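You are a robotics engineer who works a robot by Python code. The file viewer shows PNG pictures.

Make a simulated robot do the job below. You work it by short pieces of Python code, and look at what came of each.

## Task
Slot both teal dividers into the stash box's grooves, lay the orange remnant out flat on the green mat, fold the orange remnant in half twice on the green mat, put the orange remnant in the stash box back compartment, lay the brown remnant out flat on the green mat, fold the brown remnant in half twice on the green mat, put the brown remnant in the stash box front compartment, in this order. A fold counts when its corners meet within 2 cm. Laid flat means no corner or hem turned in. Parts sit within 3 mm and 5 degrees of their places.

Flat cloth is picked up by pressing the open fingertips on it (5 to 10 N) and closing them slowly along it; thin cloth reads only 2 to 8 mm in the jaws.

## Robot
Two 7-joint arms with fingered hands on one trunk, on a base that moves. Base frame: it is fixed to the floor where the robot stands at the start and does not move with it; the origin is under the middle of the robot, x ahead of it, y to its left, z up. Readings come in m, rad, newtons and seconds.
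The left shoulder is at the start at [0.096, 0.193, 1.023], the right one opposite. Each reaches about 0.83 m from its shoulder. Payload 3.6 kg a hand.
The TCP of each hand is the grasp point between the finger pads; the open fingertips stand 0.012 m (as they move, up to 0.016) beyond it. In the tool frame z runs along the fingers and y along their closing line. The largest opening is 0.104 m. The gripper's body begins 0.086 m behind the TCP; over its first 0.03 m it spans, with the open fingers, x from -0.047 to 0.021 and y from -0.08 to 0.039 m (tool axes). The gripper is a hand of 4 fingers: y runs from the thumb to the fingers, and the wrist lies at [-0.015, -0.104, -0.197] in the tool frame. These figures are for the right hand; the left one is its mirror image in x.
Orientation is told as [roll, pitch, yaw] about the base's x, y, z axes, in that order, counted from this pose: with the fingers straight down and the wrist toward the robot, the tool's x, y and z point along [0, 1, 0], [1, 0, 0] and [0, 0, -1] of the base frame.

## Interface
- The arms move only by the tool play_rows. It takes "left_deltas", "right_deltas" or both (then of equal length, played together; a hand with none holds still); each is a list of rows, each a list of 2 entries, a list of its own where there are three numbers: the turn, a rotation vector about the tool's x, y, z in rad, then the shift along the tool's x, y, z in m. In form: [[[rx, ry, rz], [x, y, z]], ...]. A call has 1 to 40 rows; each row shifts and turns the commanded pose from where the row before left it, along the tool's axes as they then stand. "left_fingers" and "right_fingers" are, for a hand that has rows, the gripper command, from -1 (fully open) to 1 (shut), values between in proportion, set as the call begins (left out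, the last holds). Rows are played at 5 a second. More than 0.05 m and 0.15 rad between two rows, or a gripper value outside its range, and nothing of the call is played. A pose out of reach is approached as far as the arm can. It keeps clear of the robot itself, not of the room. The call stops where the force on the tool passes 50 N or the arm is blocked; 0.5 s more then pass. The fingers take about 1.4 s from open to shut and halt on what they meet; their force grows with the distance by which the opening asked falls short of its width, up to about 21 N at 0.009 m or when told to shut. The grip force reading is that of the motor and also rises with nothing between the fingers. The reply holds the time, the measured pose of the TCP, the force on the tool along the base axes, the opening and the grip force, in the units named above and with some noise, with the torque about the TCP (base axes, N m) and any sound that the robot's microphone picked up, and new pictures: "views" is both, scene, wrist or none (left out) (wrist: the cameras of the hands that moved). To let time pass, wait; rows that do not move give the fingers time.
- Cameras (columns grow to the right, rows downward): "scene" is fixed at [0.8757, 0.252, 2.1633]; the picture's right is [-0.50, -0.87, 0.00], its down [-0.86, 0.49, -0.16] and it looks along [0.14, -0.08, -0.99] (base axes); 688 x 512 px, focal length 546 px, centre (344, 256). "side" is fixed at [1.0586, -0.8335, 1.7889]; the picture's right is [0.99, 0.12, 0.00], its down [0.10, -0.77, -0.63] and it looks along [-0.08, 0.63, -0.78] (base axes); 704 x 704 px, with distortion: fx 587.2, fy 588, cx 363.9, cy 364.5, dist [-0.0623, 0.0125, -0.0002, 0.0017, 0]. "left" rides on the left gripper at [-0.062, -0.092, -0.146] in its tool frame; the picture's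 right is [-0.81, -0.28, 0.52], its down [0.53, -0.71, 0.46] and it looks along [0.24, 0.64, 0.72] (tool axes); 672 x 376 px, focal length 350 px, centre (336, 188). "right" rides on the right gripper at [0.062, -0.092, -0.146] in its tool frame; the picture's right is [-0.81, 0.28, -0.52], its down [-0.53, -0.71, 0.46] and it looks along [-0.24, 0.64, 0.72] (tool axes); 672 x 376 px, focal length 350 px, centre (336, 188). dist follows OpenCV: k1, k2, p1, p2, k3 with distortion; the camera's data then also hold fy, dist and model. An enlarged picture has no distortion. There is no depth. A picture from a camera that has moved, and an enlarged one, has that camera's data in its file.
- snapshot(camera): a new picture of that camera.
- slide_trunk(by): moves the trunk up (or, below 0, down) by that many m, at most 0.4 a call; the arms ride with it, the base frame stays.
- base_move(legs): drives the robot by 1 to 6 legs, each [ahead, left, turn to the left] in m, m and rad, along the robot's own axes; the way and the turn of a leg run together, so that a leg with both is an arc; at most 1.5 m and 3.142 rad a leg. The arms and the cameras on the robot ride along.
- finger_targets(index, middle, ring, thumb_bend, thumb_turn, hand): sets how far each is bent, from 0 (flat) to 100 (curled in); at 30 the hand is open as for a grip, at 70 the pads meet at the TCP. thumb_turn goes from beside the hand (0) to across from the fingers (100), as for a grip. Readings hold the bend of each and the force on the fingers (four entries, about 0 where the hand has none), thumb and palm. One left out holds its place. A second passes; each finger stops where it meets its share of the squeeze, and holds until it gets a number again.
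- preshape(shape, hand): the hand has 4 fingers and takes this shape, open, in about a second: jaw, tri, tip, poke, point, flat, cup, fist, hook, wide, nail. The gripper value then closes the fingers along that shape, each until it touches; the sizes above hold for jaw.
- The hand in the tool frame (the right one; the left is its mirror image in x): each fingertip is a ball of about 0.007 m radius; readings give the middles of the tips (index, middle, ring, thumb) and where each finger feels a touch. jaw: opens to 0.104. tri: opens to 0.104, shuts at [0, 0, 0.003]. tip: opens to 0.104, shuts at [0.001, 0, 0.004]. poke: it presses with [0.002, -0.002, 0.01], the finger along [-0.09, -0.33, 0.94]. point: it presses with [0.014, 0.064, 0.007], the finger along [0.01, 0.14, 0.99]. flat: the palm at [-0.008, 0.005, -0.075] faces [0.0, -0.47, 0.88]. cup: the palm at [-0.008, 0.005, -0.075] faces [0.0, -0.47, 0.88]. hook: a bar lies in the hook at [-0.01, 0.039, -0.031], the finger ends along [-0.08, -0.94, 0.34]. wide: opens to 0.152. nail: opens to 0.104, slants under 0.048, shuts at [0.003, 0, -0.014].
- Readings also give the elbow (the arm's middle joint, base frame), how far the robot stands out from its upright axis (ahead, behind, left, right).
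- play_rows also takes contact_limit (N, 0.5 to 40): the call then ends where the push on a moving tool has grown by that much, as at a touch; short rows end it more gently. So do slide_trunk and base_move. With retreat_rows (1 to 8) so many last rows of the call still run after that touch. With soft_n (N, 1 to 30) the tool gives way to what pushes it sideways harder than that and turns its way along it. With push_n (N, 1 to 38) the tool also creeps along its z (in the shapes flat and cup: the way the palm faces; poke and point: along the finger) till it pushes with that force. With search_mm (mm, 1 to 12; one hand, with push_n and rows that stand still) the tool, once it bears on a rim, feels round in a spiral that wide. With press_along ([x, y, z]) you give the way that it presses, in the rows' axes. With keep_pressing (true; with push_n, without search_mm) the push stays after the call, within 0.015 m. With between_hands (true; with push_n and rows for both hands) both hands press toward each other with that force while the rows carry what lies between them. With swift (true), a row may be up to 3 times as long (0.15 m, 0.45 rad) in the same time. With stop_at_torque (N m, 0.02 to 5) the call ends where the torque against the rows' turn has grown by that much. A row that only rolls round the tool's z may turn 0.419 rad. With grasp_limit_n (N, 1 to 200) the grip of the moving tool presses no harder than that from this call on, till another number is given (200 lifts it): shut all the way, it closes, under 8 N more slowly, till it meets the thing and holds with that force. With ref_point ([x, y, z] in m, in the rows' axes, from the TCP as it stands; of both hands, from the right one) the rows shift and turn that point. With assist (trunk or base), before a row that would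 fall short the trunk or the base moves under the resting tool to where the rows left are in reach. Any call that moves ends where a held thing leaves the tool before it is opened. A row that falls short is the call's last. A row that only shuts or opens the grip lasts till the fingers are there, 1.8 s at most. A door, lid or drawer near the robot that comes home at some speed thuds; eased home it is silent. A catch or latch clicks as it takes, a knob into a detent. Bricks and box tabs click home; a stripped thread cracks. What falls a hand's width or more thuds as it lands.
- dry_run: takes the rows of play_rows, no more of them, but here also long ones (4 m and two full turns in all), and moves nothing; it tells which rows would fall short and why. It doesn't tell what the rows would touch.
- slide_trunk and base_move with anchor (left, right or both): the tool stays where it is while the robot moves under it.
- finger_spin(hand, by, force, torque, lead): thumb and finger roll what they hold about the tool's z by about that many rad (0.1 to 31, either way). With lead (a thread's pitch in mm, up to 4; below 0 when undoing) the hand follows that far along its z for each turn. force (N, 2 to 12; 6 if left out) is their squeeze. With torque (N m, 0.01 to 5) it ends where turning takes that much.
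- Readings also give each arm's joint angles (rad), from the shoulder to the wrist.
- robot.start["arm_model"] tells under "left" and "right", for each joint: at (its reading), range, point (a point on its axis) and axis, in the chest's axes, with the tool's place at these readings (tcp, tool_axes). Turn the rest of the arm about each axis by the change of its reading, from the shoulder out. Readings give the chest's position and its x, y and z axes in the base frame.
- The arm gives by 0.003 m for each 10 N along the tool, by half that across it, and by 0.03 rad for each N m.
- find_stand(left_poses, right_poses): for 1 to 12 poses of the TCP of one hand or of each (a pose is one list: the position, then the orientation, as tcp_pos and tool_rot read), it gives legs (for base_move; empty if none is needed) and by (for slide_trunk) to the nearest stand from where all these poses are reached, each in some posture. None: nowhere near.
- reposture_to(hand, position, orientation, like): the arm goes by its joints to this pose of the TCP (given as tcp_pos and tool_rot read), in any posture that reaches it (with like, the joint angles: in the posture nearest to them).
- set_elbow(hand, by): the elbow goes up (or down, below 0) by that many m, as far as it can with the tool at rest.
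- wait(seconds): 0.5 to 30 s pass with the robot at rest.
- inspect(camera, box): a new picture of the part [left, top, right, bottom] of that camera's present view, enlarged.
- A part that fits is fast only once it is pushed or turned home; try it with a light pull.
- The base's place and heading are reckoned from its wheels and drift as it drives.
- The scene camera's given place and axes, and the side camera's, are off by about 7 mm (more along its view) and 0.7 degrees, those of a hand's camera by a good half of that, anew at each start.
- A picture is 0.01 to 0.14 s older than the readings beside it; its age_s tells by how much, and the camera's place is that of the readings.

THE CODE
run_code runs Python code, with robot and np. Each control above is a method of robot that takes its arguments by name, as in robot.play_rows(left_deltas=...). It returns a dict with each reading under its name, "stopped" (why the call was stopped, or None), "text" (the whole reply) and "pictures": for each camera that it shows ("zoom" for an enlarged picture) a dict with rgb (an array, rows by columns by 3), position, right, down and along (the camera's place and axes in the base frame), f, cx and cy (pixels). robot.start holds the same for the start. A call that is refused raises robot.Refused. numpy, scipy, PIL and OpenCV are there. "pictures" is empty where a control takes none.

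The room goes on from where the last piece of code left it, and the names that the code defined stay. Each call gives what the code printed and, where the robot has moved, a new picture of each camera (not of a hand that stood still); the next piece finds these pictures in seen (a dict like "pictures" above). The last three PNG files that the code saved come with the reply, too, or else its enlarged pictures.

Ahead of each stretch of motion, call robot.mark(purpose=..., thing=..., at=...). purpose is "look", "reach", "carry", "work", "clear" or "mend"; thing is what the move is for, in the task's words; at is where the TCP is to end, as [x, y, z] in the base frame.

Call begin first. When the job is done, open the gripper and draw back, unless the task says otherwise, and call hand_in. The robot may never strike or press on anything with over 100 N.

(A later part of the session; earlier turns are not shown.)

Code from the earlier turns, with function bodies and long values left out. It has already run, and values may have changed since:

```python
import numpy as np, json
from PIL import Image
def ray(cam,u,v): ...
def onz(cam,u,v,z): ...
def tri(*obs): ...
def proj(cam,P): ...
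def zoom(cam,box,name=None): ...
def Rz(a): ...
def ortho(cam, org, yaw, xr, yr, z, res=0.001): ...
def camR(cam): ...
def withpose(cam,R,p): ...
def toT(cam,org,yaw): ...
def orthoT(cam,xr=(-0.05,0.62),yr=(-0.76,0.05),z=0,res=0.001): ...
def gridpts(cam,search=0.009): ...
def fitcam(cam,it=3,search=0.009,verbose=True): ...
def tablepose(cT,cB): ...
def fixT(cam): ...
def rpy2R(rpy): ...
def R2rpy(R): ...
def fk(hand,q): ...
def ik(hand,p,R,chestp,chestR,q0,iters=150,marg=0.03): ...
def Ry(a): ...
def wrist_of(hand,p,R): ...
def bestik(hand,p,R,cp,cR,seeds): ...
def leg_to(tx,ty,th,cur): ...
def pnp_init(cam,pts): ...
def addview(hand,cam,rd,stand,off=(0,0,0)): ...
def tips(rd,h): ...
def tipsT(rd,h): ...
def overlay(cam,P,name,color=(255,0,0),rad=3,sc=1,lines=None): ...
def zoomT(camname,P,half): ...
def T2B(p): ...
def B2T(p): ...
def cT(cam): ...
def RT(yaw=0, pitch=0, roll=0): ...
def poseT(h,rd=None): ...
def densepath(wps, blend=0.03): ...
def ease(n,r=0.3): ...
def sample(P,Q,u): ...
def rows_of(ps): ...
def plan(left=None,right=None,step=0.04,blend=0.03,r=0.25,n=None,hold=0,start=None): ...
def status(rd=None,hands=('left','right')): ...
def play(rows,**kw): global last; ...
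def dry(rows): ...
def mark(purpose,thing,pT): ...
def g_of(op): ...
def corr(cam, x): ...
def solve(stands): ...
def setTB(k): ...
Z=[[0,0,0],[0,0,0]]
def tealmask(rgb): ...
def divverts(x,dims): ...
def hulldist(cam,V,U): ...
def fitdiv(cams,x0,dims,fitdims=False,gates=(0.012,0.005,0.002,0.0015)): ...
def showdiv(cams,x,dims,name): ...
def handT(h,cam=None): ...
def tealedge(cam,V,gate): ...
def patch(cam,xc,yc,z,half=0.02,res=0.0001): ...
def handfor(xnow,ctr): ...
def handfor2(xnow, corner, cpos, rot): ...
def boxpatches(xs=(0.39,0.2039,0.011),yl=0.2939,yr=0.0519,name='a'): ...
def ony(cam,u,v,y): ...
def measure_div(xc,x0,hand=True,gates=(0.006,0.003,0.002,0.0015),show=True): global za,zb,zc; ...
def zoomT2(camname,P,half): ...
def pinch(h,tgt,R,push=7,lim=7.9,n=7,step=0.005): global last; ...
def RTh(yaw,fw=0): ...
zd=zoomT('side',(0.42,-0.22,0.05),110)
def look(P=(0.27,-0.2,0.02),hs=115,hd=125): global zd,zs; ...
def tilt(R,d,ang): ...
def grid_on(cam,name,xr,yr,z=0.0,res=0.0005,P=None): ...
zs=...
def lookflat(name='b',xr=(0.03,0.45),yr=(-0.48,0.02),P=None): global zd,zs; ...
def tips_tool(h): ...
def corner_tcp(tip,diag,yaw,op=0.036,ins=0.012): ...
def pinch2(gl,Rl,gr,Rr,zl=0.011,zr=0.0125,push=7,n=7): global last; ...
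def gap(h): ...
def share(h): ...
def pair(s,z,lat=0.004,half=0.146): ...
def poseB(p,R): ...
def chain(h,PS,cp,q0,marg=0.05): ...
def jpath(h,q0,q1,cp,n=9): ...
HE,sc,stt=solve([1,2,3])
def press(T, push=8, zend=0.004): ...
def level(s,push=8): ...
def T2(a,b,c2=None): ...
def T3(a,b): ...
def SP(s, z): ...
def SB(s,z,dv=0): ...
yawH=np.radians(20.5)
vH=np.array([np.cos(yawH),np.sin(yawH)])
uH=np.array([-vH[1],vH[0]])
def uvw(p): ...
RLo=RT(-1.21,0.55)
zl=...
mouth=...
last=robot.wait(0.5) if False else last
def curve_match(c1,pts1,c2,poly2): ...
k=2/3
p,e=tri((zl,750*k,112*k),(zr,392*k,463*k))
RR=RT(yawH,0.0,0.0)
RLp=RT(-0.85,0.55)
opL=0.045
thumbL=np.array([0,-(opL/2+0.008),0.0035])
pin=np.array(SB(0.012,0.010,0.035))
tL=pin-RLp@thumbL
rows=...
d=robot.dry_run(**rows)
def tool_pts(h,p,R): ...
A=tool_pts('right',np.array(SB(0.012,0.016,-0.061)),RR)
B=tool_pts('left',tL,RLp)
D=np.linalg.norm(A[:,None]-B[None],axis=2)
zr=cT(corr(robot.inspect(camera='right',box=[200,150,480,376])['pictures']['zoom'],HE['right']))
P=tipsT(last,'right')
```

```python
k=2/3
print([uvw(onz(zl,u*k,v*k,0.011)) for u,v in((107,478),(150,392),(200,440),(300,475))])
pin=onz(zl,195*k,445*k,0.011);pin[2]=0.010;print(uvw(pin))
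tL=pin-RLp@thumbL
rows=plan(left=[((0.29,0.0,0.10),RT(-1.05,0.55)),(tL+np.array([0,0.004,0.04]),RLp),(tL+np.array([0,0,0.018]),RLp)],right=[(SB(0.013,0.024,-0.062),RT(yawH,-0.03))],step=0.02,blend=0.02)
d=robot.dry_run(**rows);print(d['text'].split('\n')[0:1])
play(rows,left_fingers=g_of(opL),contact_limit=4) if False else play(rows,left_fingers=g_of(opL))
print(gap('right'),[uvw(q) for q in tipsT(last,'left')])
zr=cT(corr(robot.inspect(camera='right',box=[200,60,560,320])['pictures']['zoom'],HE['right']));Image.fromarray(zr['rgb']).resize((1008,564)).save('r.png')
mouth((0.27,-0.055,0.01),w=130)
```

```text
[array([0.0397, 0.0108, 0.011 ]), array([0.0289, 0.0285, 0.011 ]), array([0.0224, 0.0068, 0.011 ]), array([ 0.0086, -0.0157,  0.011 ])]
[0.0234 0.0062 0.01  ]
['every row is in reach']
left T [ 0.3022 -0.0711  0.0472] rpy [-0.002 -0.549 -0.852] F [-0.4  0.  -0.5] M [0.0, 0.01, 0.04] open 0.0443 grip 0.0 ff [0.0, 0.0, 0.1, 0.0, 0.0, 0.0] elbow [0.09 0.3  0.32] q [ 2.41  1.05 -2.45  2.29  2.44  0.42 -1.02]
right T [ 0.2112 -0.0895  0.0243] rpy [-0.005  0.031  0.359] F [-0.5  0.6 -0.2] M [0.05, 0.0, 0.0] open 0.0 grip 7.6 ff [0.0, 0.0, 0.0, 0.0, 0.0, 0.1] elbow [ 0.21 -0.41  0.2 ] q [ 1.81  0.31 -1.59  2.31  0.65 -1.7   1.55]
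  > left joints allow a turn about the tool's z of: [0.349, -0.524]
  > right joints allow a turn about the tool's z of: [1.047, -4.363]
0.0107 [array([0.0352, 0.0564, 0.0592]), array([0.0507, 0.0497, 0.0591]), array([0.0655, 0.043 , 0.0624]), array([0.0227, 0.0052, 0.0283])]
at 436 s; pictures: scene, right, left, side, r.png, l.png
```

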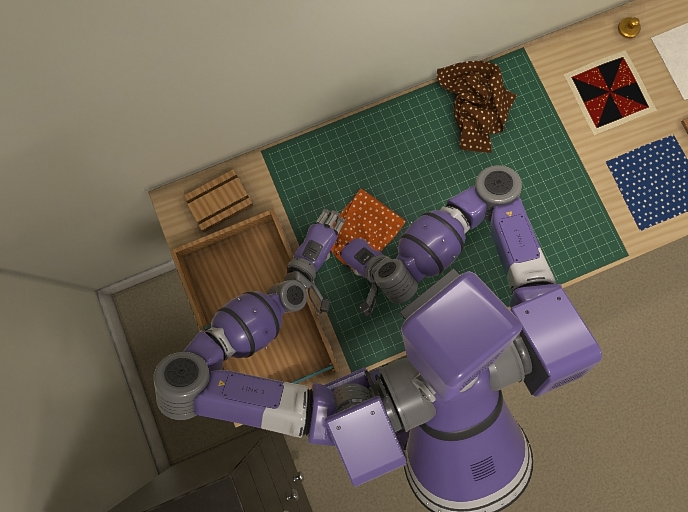

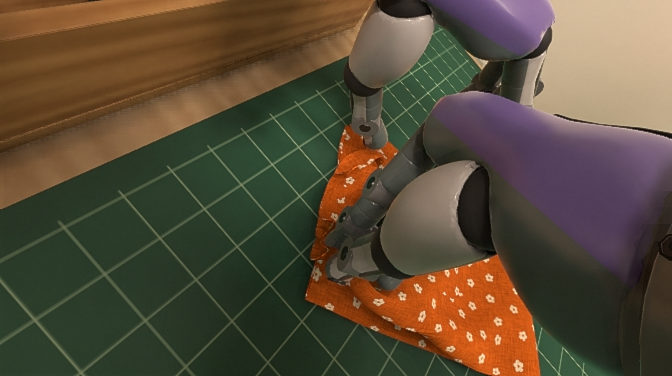

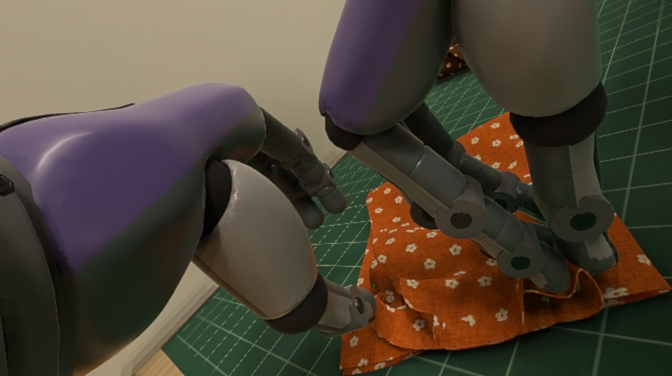

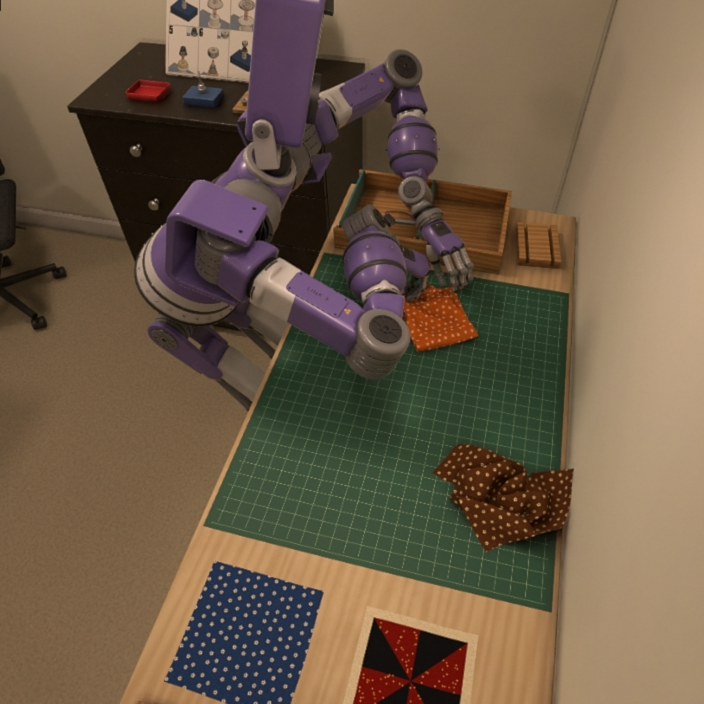

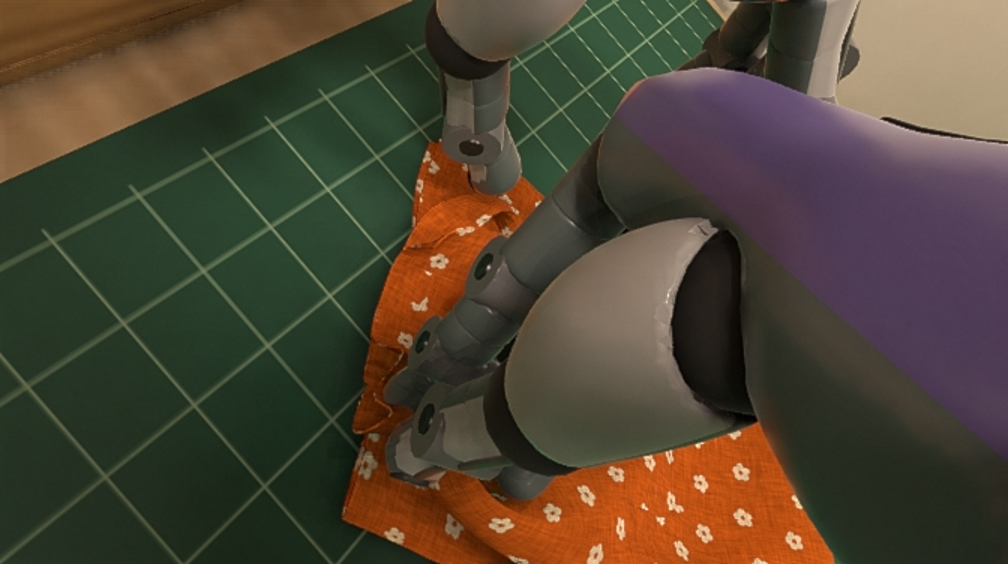

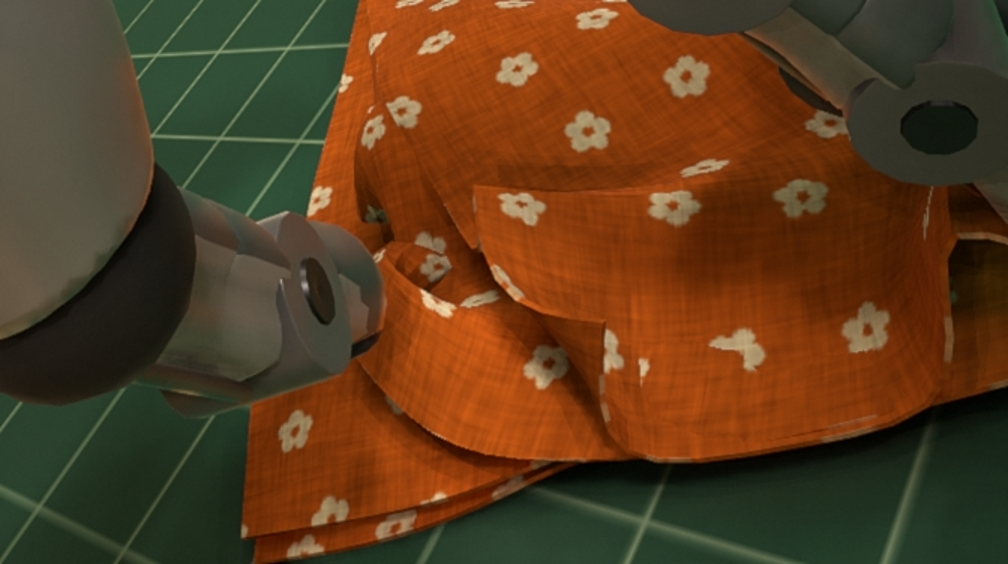

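```python
p,R=poseT('left')
dl=0.002*vH-0.004*uH
mark('work','orange remnant',SB(0.013,0.022,-0.10))
play(plan(left=[((p[0]+dl[0],p[1]+dl[1],p[2]-0.024),RLp)],step=0.004,r=0),contact_limit=3.5)
play({'left_deltas':[Z]*2},push_n=4,press_along=list(map(float,RLp.T@np.array([0,0,-1.]))),keep_pressing=True)
print([uvw(q) for q in tipsT(last,'left')][3])
play(plan(right=[(SB(0.015,0.023,-0.092),RT(yawH,-0.1))],step=0.006),grasp_limit_n=10,contact_limit=2.5)
print(gap('right'),uvw(poseT('right')[0]))
zr=cT(corr(robot.inspect(camera='right',box=[200,60,560,320])['pictures']['zoom'],HE['right']));Image.fromarray(zr['rgb']).resize((1008,564)).save('r.png')
cl=handT('left');Image.fromarray(cl['rgb']).resize((1344,752)).save('l.png')
```

```text
STOPPED: stopped in row 7 (left hand): the force on the tool changed by as much as was asked; the commanded pose now lies on the row's line, as far along as the tool got
left T [ 0.3041 -0.0745  0.0279] rpy [-0.002 -0.549 -0.852] F [0.8 0.7 1.2] M [0.0, -0.04, 0.04] open 0.0444 grip 0.1 ff [0.0, 0.1, 0.1, 0.0, 0.0, 0.0] elbow [0.09 0.3  0.3 ] q [ 2.31  1.05 -2.38  2.26  2.44  0.42 -1.05]
  > left joints allow a turn about the tool's z of: [0.349, -0.524]
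  > stopped in row 7 (left hand): the force on the tool changed by as much as was asked; the commanded pose now lies on the row's line, as far along as the tool got
left T [ 0.3039 -0.0744  0.0277] rpy [-0.001 -0.549 -0.854] F [0.5 1.  4.8] M [0.08, 0.1, 0.0] open 0.0439 grip 0.1 ff [0.0, 0.0, 0.0, 0.1, 0.0, 0.1] elbow [0.09 0.3  0.3 ] q [ 2.31  1.05 -2.38  2.26  2.43  0.42 -1.05]
  > left joints allow a turn about the tool's z of: [0.349, -0.524]
[0.0238 0.011  0.0087]
right T [ 0.1816 -0.1029  0.0237] rpy [0.    0.098 0.36 ] F [-0.6 -0.1 -0.4] M [-0.02, -0.01, 0.0] open 0.0 grip 10.3 ff [0.0, 0.0, 0.1, 0.1, 0.1, 0.0] elbow [ 0.21 -0.41  0.19] q [ 1.8   0.32 -1.56  2.38  0.73 -1.76  1.58]
  > right joints allow a turn about the tool's z of: [1.222, -4.538]
0.0086 [-0.0929  0.0159  0.0237]
at 441 s; pictures: scene, right, left, side, r.png, l.png
```

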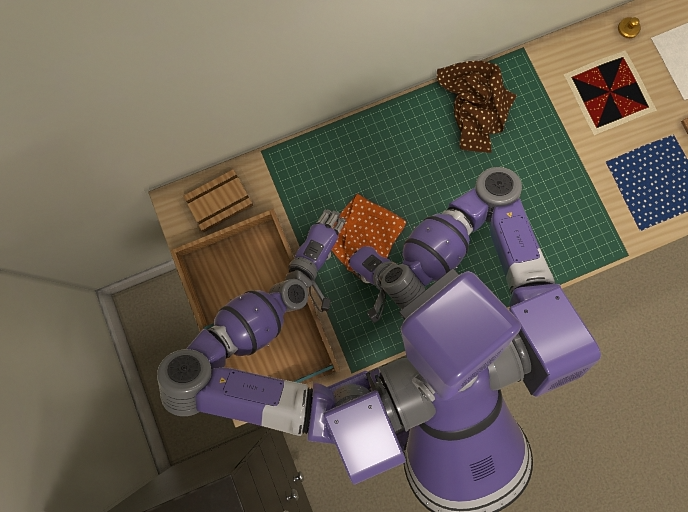

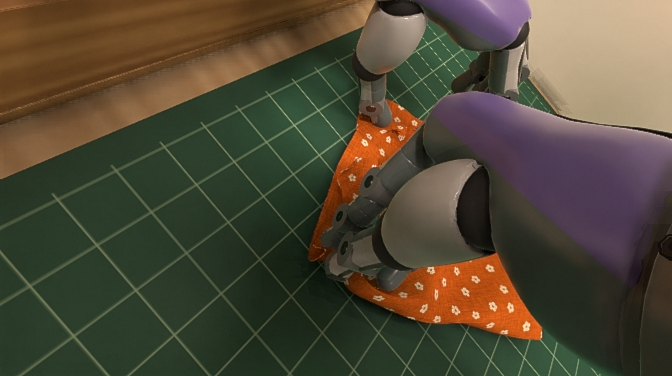

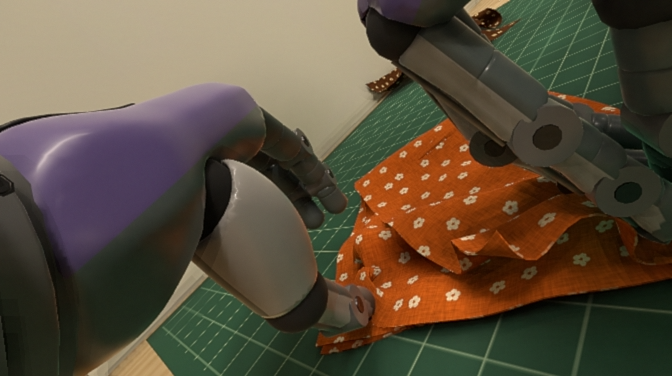

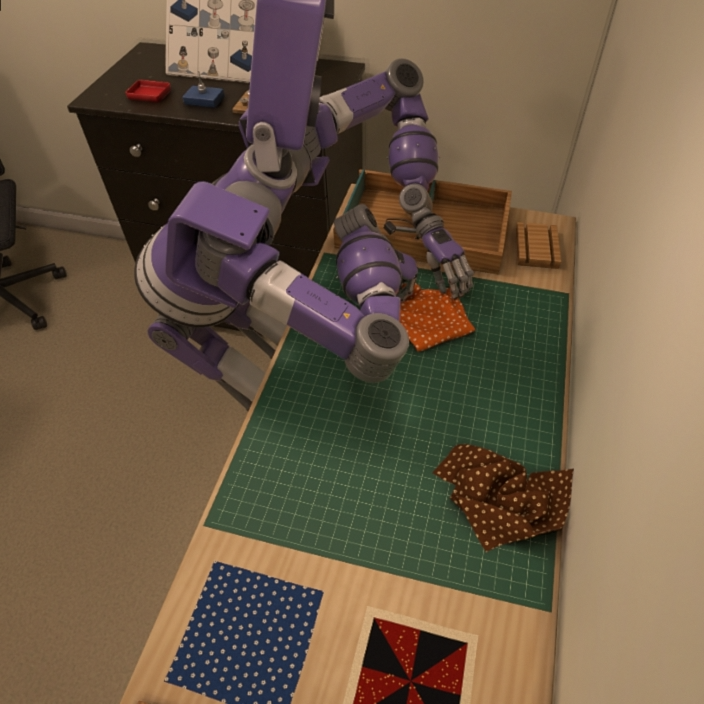

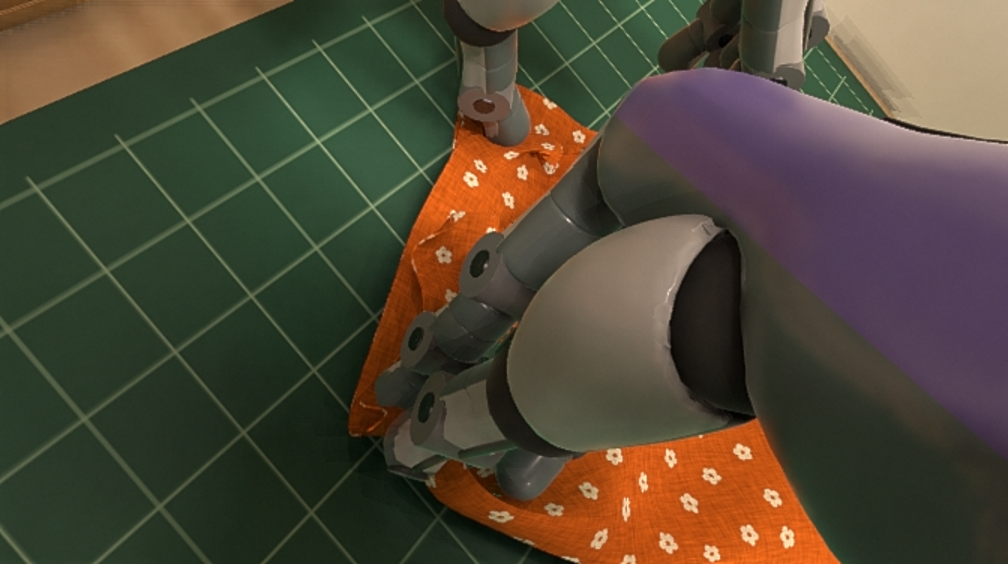

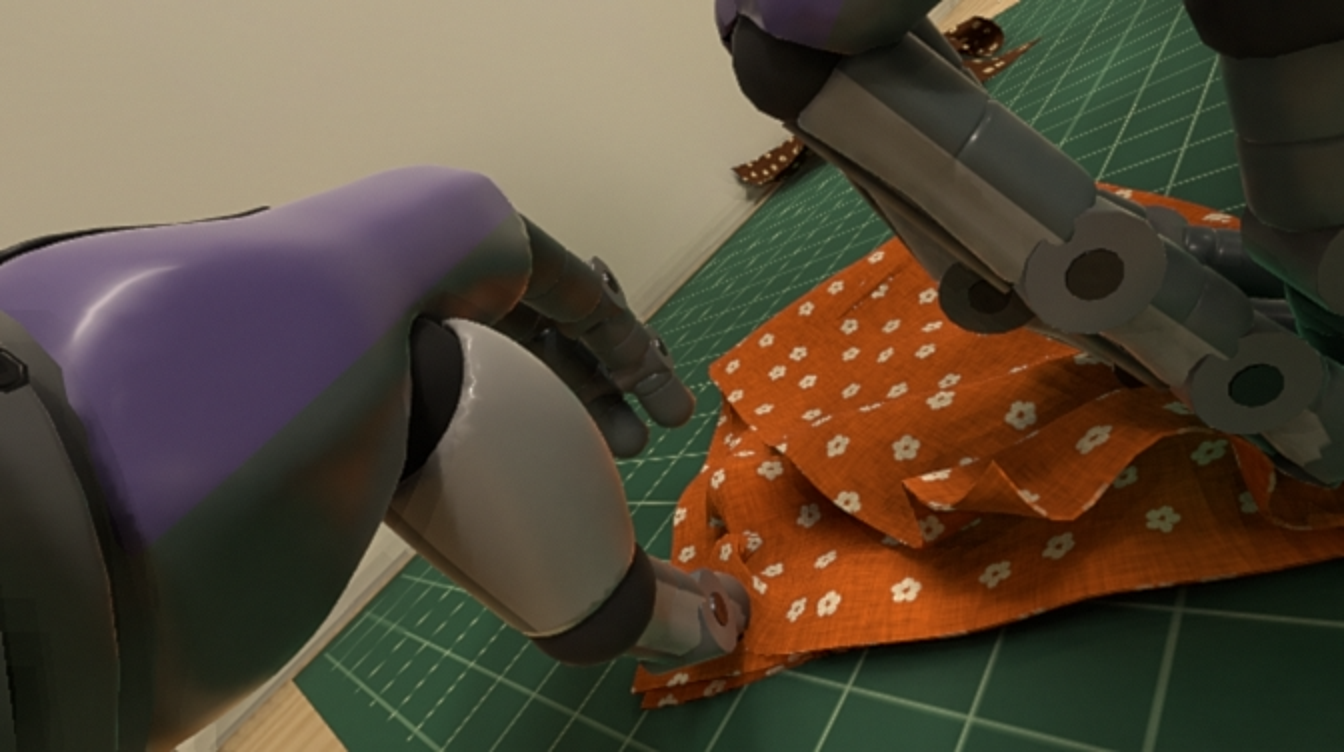

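```python
play(plan(right=[(SB(0.015,0.019,-0.094),RT(yawH,-0.35))],step=0.008))
play(plan(right=[(SB(0.015,0.021,-0.103),RT(yawH,-0.3))],n=3,r=0),right_fingers=g_of(0.022))
play(plan(right=[(SB(0.016,0.05,-0.10),RT(yawH,-0.2)),(SB(0.02,0.07,-0.07),RT(yawH,-0.05))],step=0.016,blend=0.012))
zr=cT(corr(robot.inspect(camera='right',box=[200,130,560,376])['pictures']['zoom'],HE['right']));Image.fromarray(zr['rgb']).resize((1008,564)).save('r.png')
cl=handT('left');Image.fromarray(cl['rgb']).resize((1344,752)).save('l.png')
lookflat('b',(0.12,0.45),(-0.28,0.06))
Image.fromarray(zr['rgb']).resize((1008,564)).save('r.png');Image.fromarray(cl['rgb']).resize((1344,752)).save('l.png')
```

```text
right T [ 0.1793 -0.1005  0.0183] rpy [-0.001  0.351  0.353] F [0.1 0.1 0.9] M [0.01, -0.01, 0.02] open 0.0 grip 10.0 ff [0.0, 0.0, 0.0, 0.0, 0.1, 0.0] elbow [ 0.22 -0.4   0.2 ] q [ 1.8   0.29 -1.48  2.2   1.01 -1.73  1.47]
  > right joints allow a turn about the tool's z of: [0.873, -2.618]
right T [ 0.171  -0.1063  0.0207] rpy [0.001 0.304 0.354] F [ 0.1  0.5 -0.1] M [0.0, -0.01, 0.01] open 0.0225 grip 0.1 ff [0.1, 0.0, 0.0, 0.1, 0.0, 0.0] elbow [ 0.21 -0.41  0.19] q [ 1.79  0.31 -1.49  2.28  0.97 -1.74  1.51]
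  > right joints allow a turn about the tool's z of: [1.047, -2.793]
right T [ 0.207  -0.0986  0.0691] rpy [0.    0.049 0.363] F [-0.3 -0.3  0.1] M [-0.01, -0.02, -0.01] open 0.0225 grip 0.1 ff [0.0, 0.0, 0.0, 0.0, 0.0, 0.0] elbow [ 0.22 -0.42  0.24] q [ 1.95  0.33 -1.5   2.37  0.86 -1.73  1.58]
  > right joints allow a turn about the tool's z of: [1.396, -4.363]
at 447 s; pictures: scene, right, side, a.png, r.png, l.png
```

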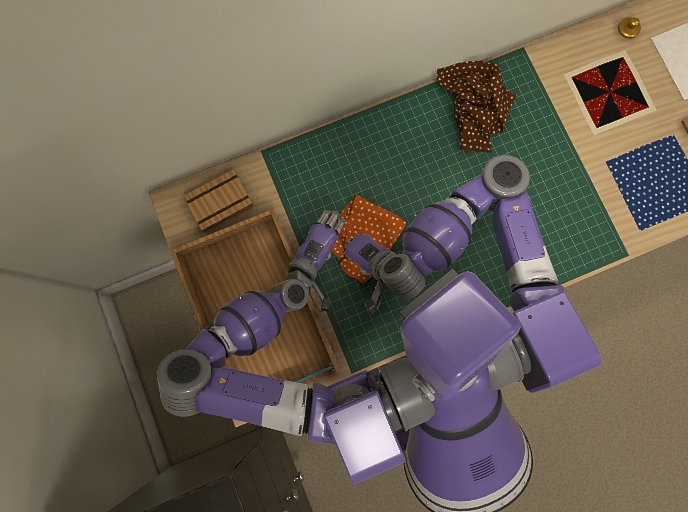

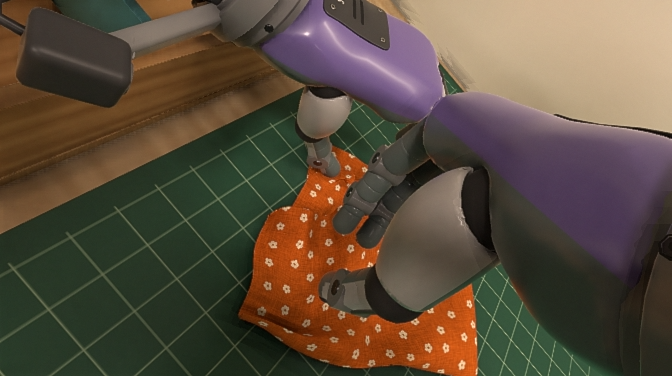

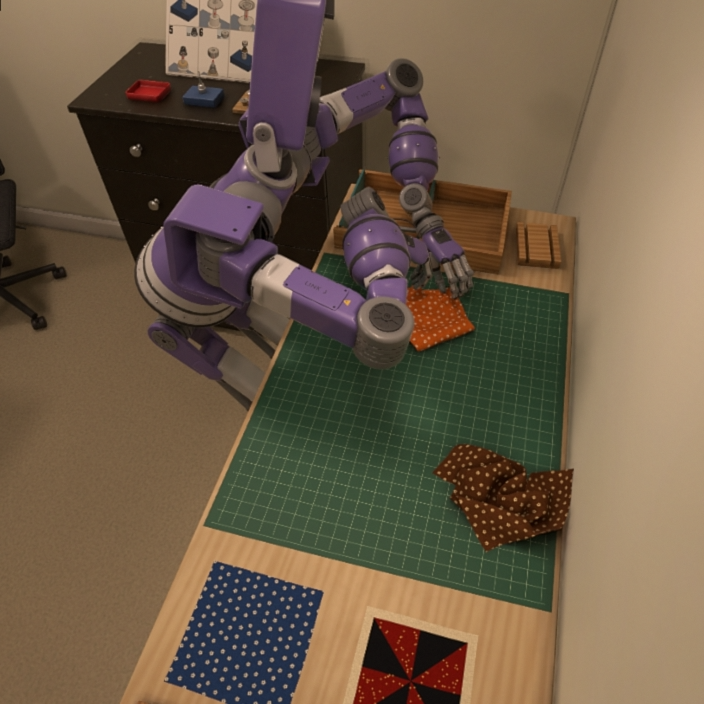

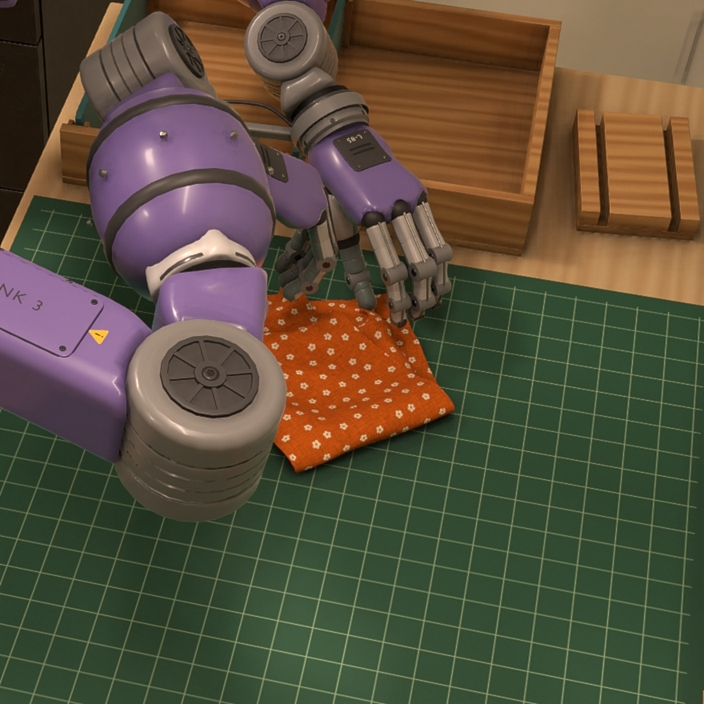

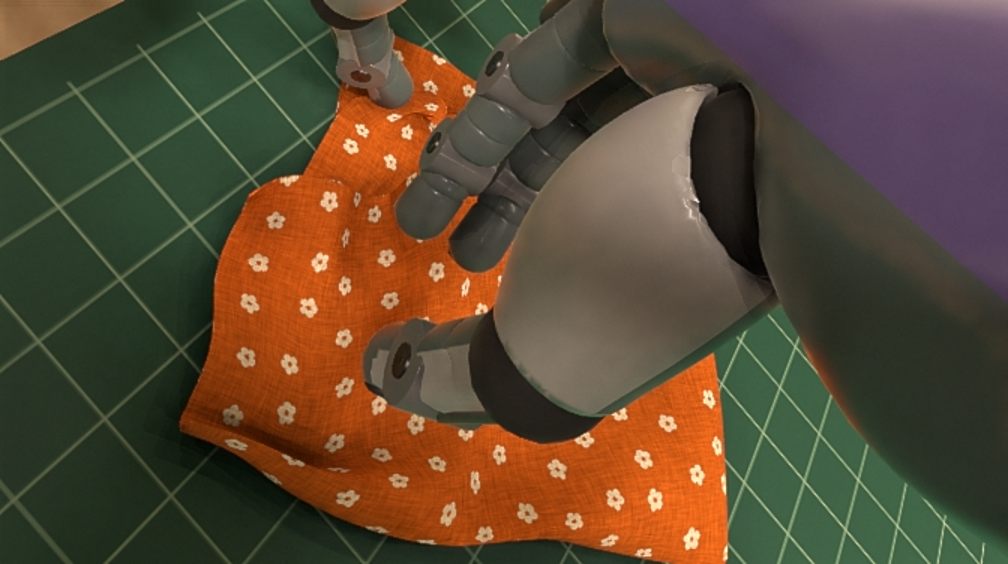

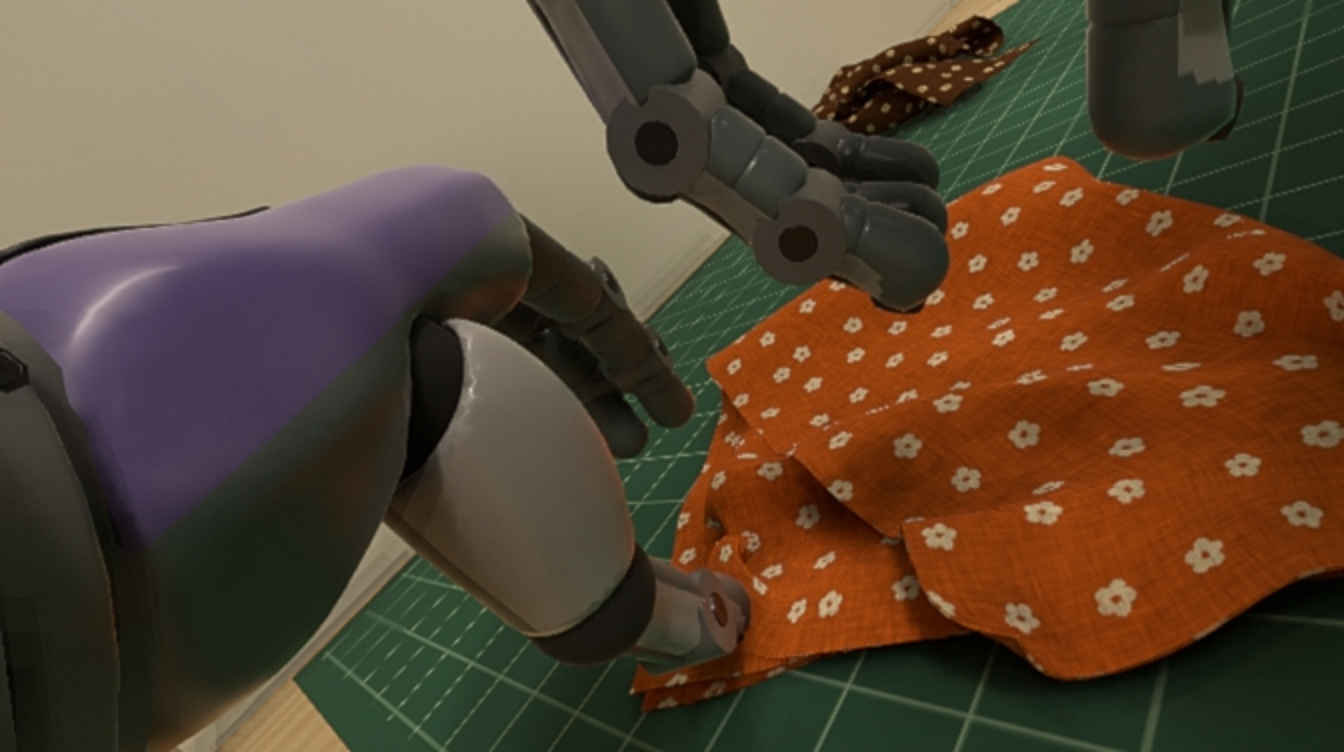

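```python
k=2/3
for nm,obs in dict(B=[(cl,1035/2,665/2),(zr,249*k,196*k)],
  f1=[(cl,1019/2,618/2),(zr,275*k,220*k)],
  f2=[(cl,1116/2,597/2),(zr,259*k,263*k)],
  f3=[(cl,1205/2,555/2),(zr,249*k,303*k)],
  f4=[(cl,939/2,536/2),(zr,329*k,201*k)],
  ridge=[(cl,903/2,522/2),(zr,345*k,185*k)],
  ).items():
    p,e=tri(*obs);print(nm,p,uvw(p),e)
print('base far',onz(cl,637/2,690/2,0.003),onz(cl,643/2,708/2,0.002),'L2 hem',onz(cl,750/2,653/2,0.004),onz(cl,970/2,633/2,0.004))
print('E',onz(zr,181*k,428*k,0.015),'NR',onz(zd,298,472,0.003),'FR',onz(zd,455,408,0.003))
im=grid_on(zs,'b',(0.12,0.45),(-0.28,0.06),0.002)
cr=handT('right');grid_on(cr,'c',(0.14,0.36),(-0.24,0.0),0.008,res=0.0003)
```

```text
B [ 0.2142 -0.0549  0.0136] [-0.0455 -0.0177  0.0136] [0.0023, 0.0023]
f1 [ 0.2197 -0.0648  0.0095] [-0.0438 -0.0065  0.0095] [0.0007, 0.0007]
f2 [ 0.2072 -0.0712  0.0086] [-0.0578 -0.0048  0.0086] [0.0008, 0.0008]
f3 [ 0.1958 -0.0775  0.0114] [-0.0706 -0.0029  0.0114] [0.0006, 0.0006]
f4 [ 0.2304 -0.0709  0.0212] [-0.0359  0.0031  0.0212] [0.001, 0.001]
ridge [ 0.2355 -0.0705  0.025 ] [-0.031   0.0044  0.025 ] [0.0012, 0.0012]
base far [ 0.3061 -0.0361  0.003 ] [ 0.3014 -0.0332  0.002 ] L2 hem [ 0.2766 -0.0514  0.004 ] [ 0.2298 -0.0643  0.004 ]
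E [ 0.1608 -0.0887  0.015 ] NR [ 0.2672 -0.2438  0.003 ] FR [ 0.3751 -0.1491  0.003 ]
at 447 s; pictures: b.png, c.png
```

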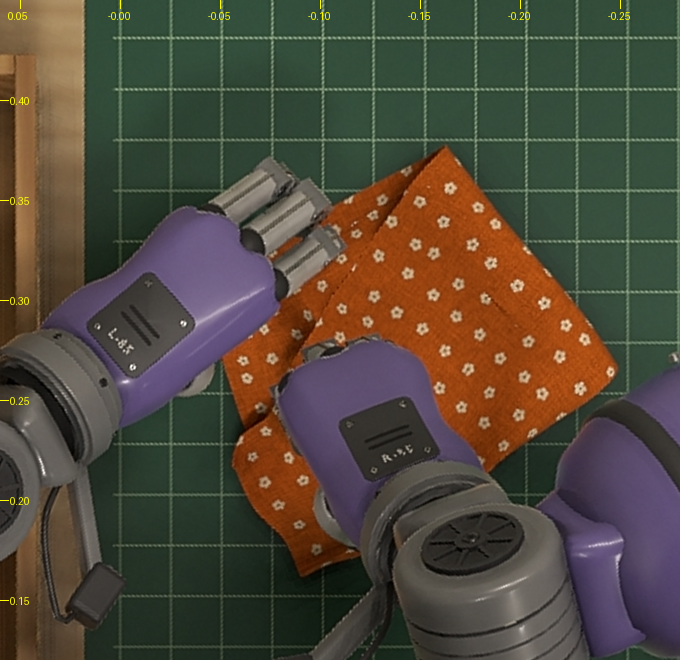

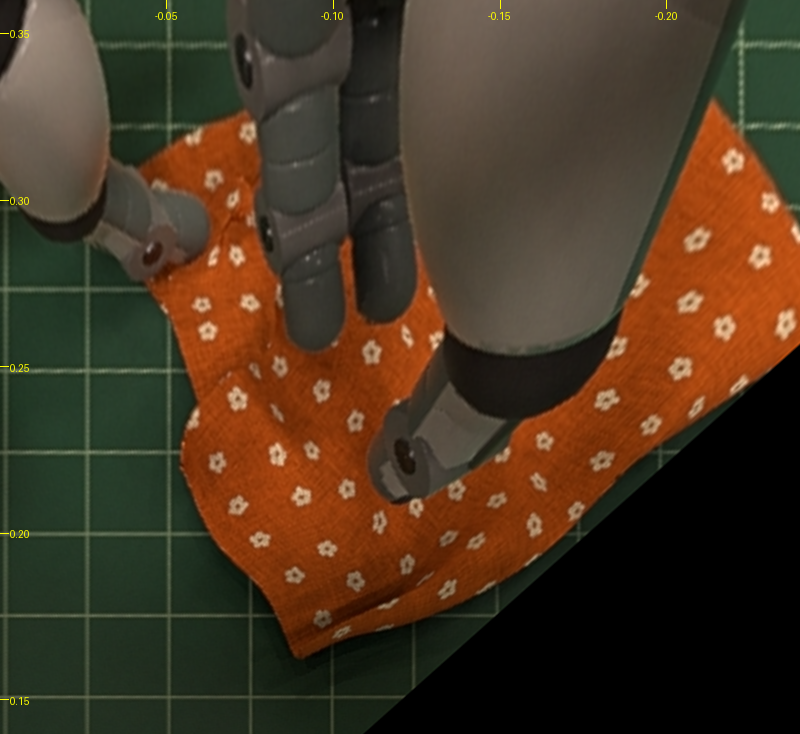

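```python
RR=RT(yawH,-0.2)
opR=0.022
fing=np.array([-0.0025,opR/2+0.008,0.004])
def Rf(s,z,v): return tuple(np.array(SB(s,z,v))-RR@fing)
p,R=poseT('left')
rows=plan(left=[((p[0],p[1]+0.004,p[2]+0.03),RLp),((0.285,0.0,0.10),RT(-1.05,0.55)),((0.25,0.06,0.105),RLo)],step=0.03,blend=0.02)
d=robot.dry_run(**rows);print(d['text'].split('\n')[0:1])
mark('clear','orange remnant',(0.25,0.06,0.105))
play(rows)
mark('reach','orange remnant',Rf(-0.006,0.0115,-0.046))
play(plan(right=[(Rf(-0.006,0.04,-0.018),RR),(Rf(-0.006,0.013,-0.018),RR)],step=0.012,blend=0.008))
P=tipsT(last,'right');print([uvw(q) for q in P])
mouth((0.235,-0.065,0.012),w=90)
zr=cT(corr(robot.inspect(camera='right',box=[200,150,480,376])['pictures']['zoom'],HE['right']));Image.fromarray(zr['rgb']).resize((1008,564)).save('r.png')
```

```text
['every row is in reach']
left T [0.2499 0.0609 0.1051] rpy [ 0.003 -0.553 -1.21 ] F [ 0.3 -0.3  0.8] M [-0.02, -0.02, -0.02] open 0.045 grip 0.0 ff [0.0, 0.0, 0.0, 0.0, 0.0, 0.1] elbow [-0.07  0.36  0.28] q [ 2.26  1.62 -1.95  2.11  2.67 -0.7  -1.44]
  > left joints allow a turn about the tool's z of: [2.618, -0.524]
right T [ 0.2266 -0.0598  0.0216] rpy [-0.001  0.198  0.362] F [-0.4 -0.1 -0.7] M [-0.01, 0.01, 0.01] open 0.0225 grip 0.0 ff [0.0, 0.0, 0.0, 0.0, 0.0, 0.0] elbow [ 0.23 -0.38  0.21] q [ 1.87  0.22 -1.54  2.08  0.9  -1.63  1.45]
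  > right joints allow a turn about the tool's z of: [1.396, -3.316]
[array([-0.0192, -0.0141,  0.014 ]), array([-0.0181,  0.002 ,  0.015 ]), array([-0.0185,  0.0196,  0.0173]), array([-0.0551, -0.0087,  0.0225])]
at 451 s; pictures: scene, right, left, side, l.png, r.png
```

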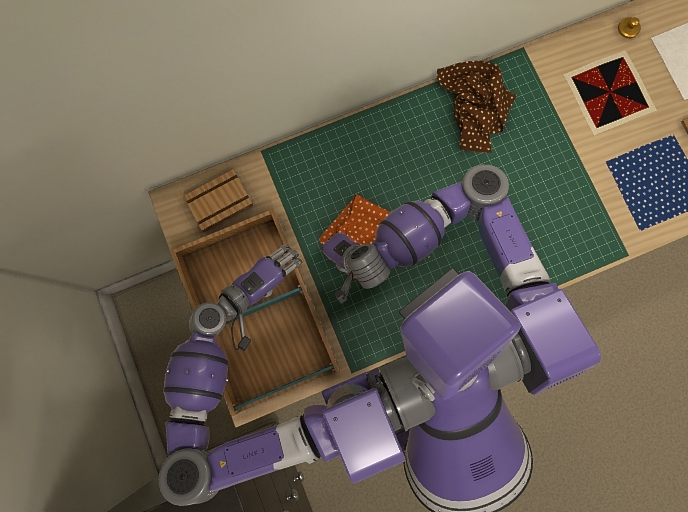

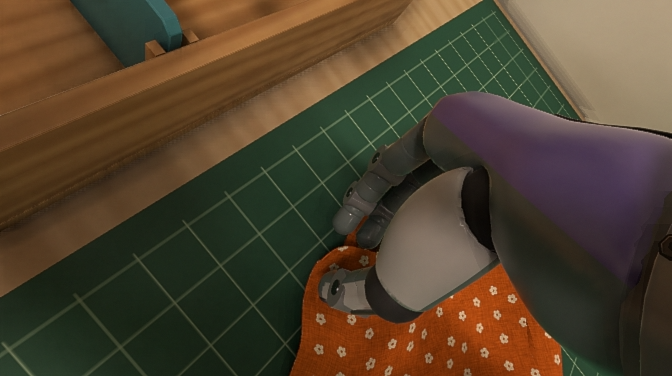

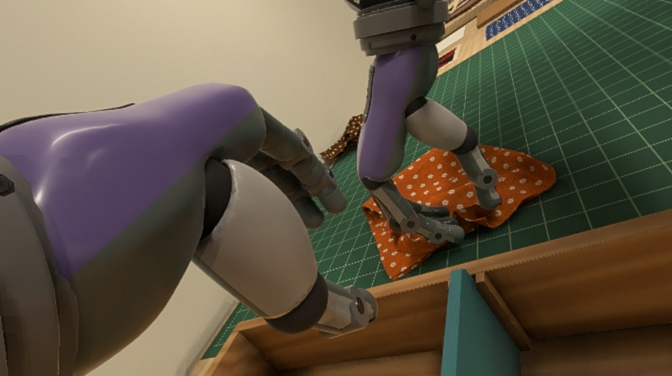

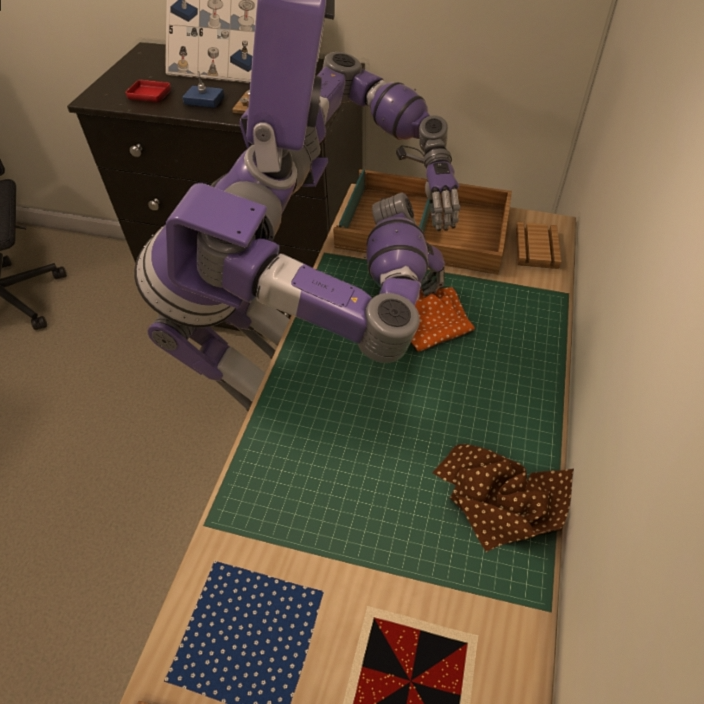

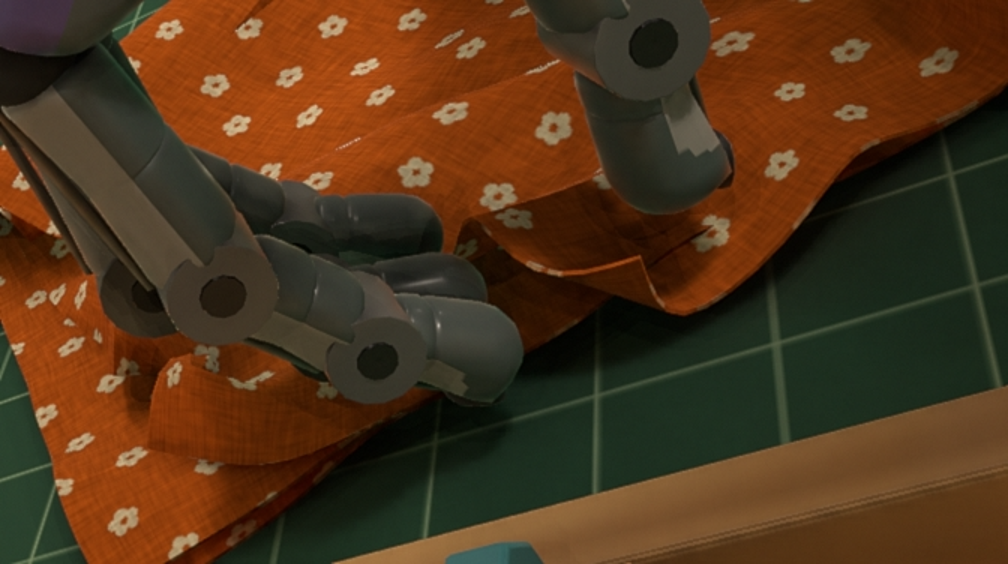

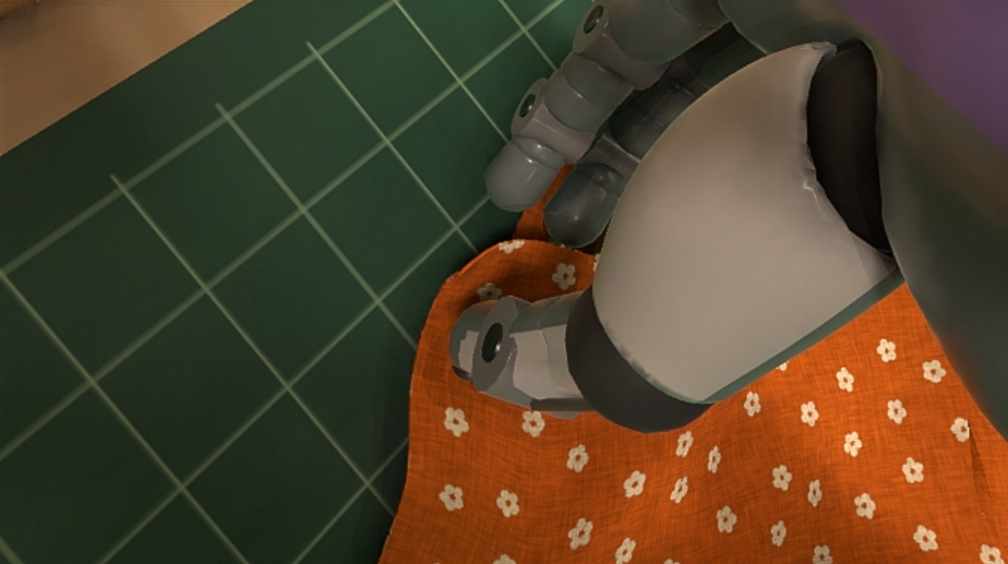

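```python
p,R=poseT('right')
RR=RT(yawH,-0.12)
mark('work','orange remnant',SB(0.01,0.03,0.03))
q=p[:2]-0.004*vH-0.002*uH
play(plan(right=[((q[0],q[1],0.0175),RR)],n=2,r=0))
play({'right_deltas':[[[0,0,0],[0,-0.008/4,0]]]*4+[Z]*4},right_fingers=1,grasp_limit_n=7.9)
print(gap('right'))
p,R=poseT('right')
play(plan(right=[((p[0]+0.002,p[1],0.028),RT(yawH,-0.05)),(SB(0.012,0.032,-0.015),RT(yawH,0.1))],step=0.009,blend=0.006),grasp_limit_n=10)
print(gap('right'))
mouth((0.245,-0.065,0.012),w=110)
zr=cT(corr(robot.inspect(camera='right',box=[170,120,520,376])['pictures']['zoom'],HE['right']));Image.fromarray(zr['rgb']).resize((1008,564)).save('r.png')
```

```text
right T [ 0.224  -0.0629  0.0169] rpy [0.002 0.114 0.354] F [-0.4 -0.1  0.1] M [-0.02, 0.03, 0.02] open 0.0225 grip 0.1 ff [0.0, 0.0, 0.0, 0.0, 0.1, 0.0] elbow [ 0.22 -0.39  0.21] q [ 1.87  0.23 -1.59  2.15  0.78 -1.63  1.52]
  > right joints allow a turn about the tool's z of: [1.571, -3.316]
right T [ 0.2164 -0.0651  0.018 ] rpy [0.003 0.117 0.355] F [0.2 0.7 1.5] M [-0.04, 0.0, 0.0] open 0.0 grip 7.6 ff [0.0, 0.1, 0.1, 0.1, 0.0, 0.0] elbow [ 0.22 -0.38  0.21] q [ 1.87  0.23 -1.59  2.18  0.78 -1.65  1.54]
  > right joints allow a turn about the tool's z of: [1.571, -3.316]
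0.0084
right T [ 0.2527 -0.0729  0.0314] rpy [-0.004 -0.098  0.355] F [-0.4 -0.1 -0.3] M [0.0, -0.01, 0.01] open 0.0 grip 10.5 ff [0.0, 0.1, 0.0, 0.1, 0.1, 0.1] elbow [ 0.22 -0.41  0.22] q [ 1.9   0.3  -1.65  2.24  0.57 -1.61  1.57]
  > right joints allow a turn about the tool's z of: [1.396, -4.363]
0.0078
at 456 s; pictures: scene, right, side, l.png, r.png
```

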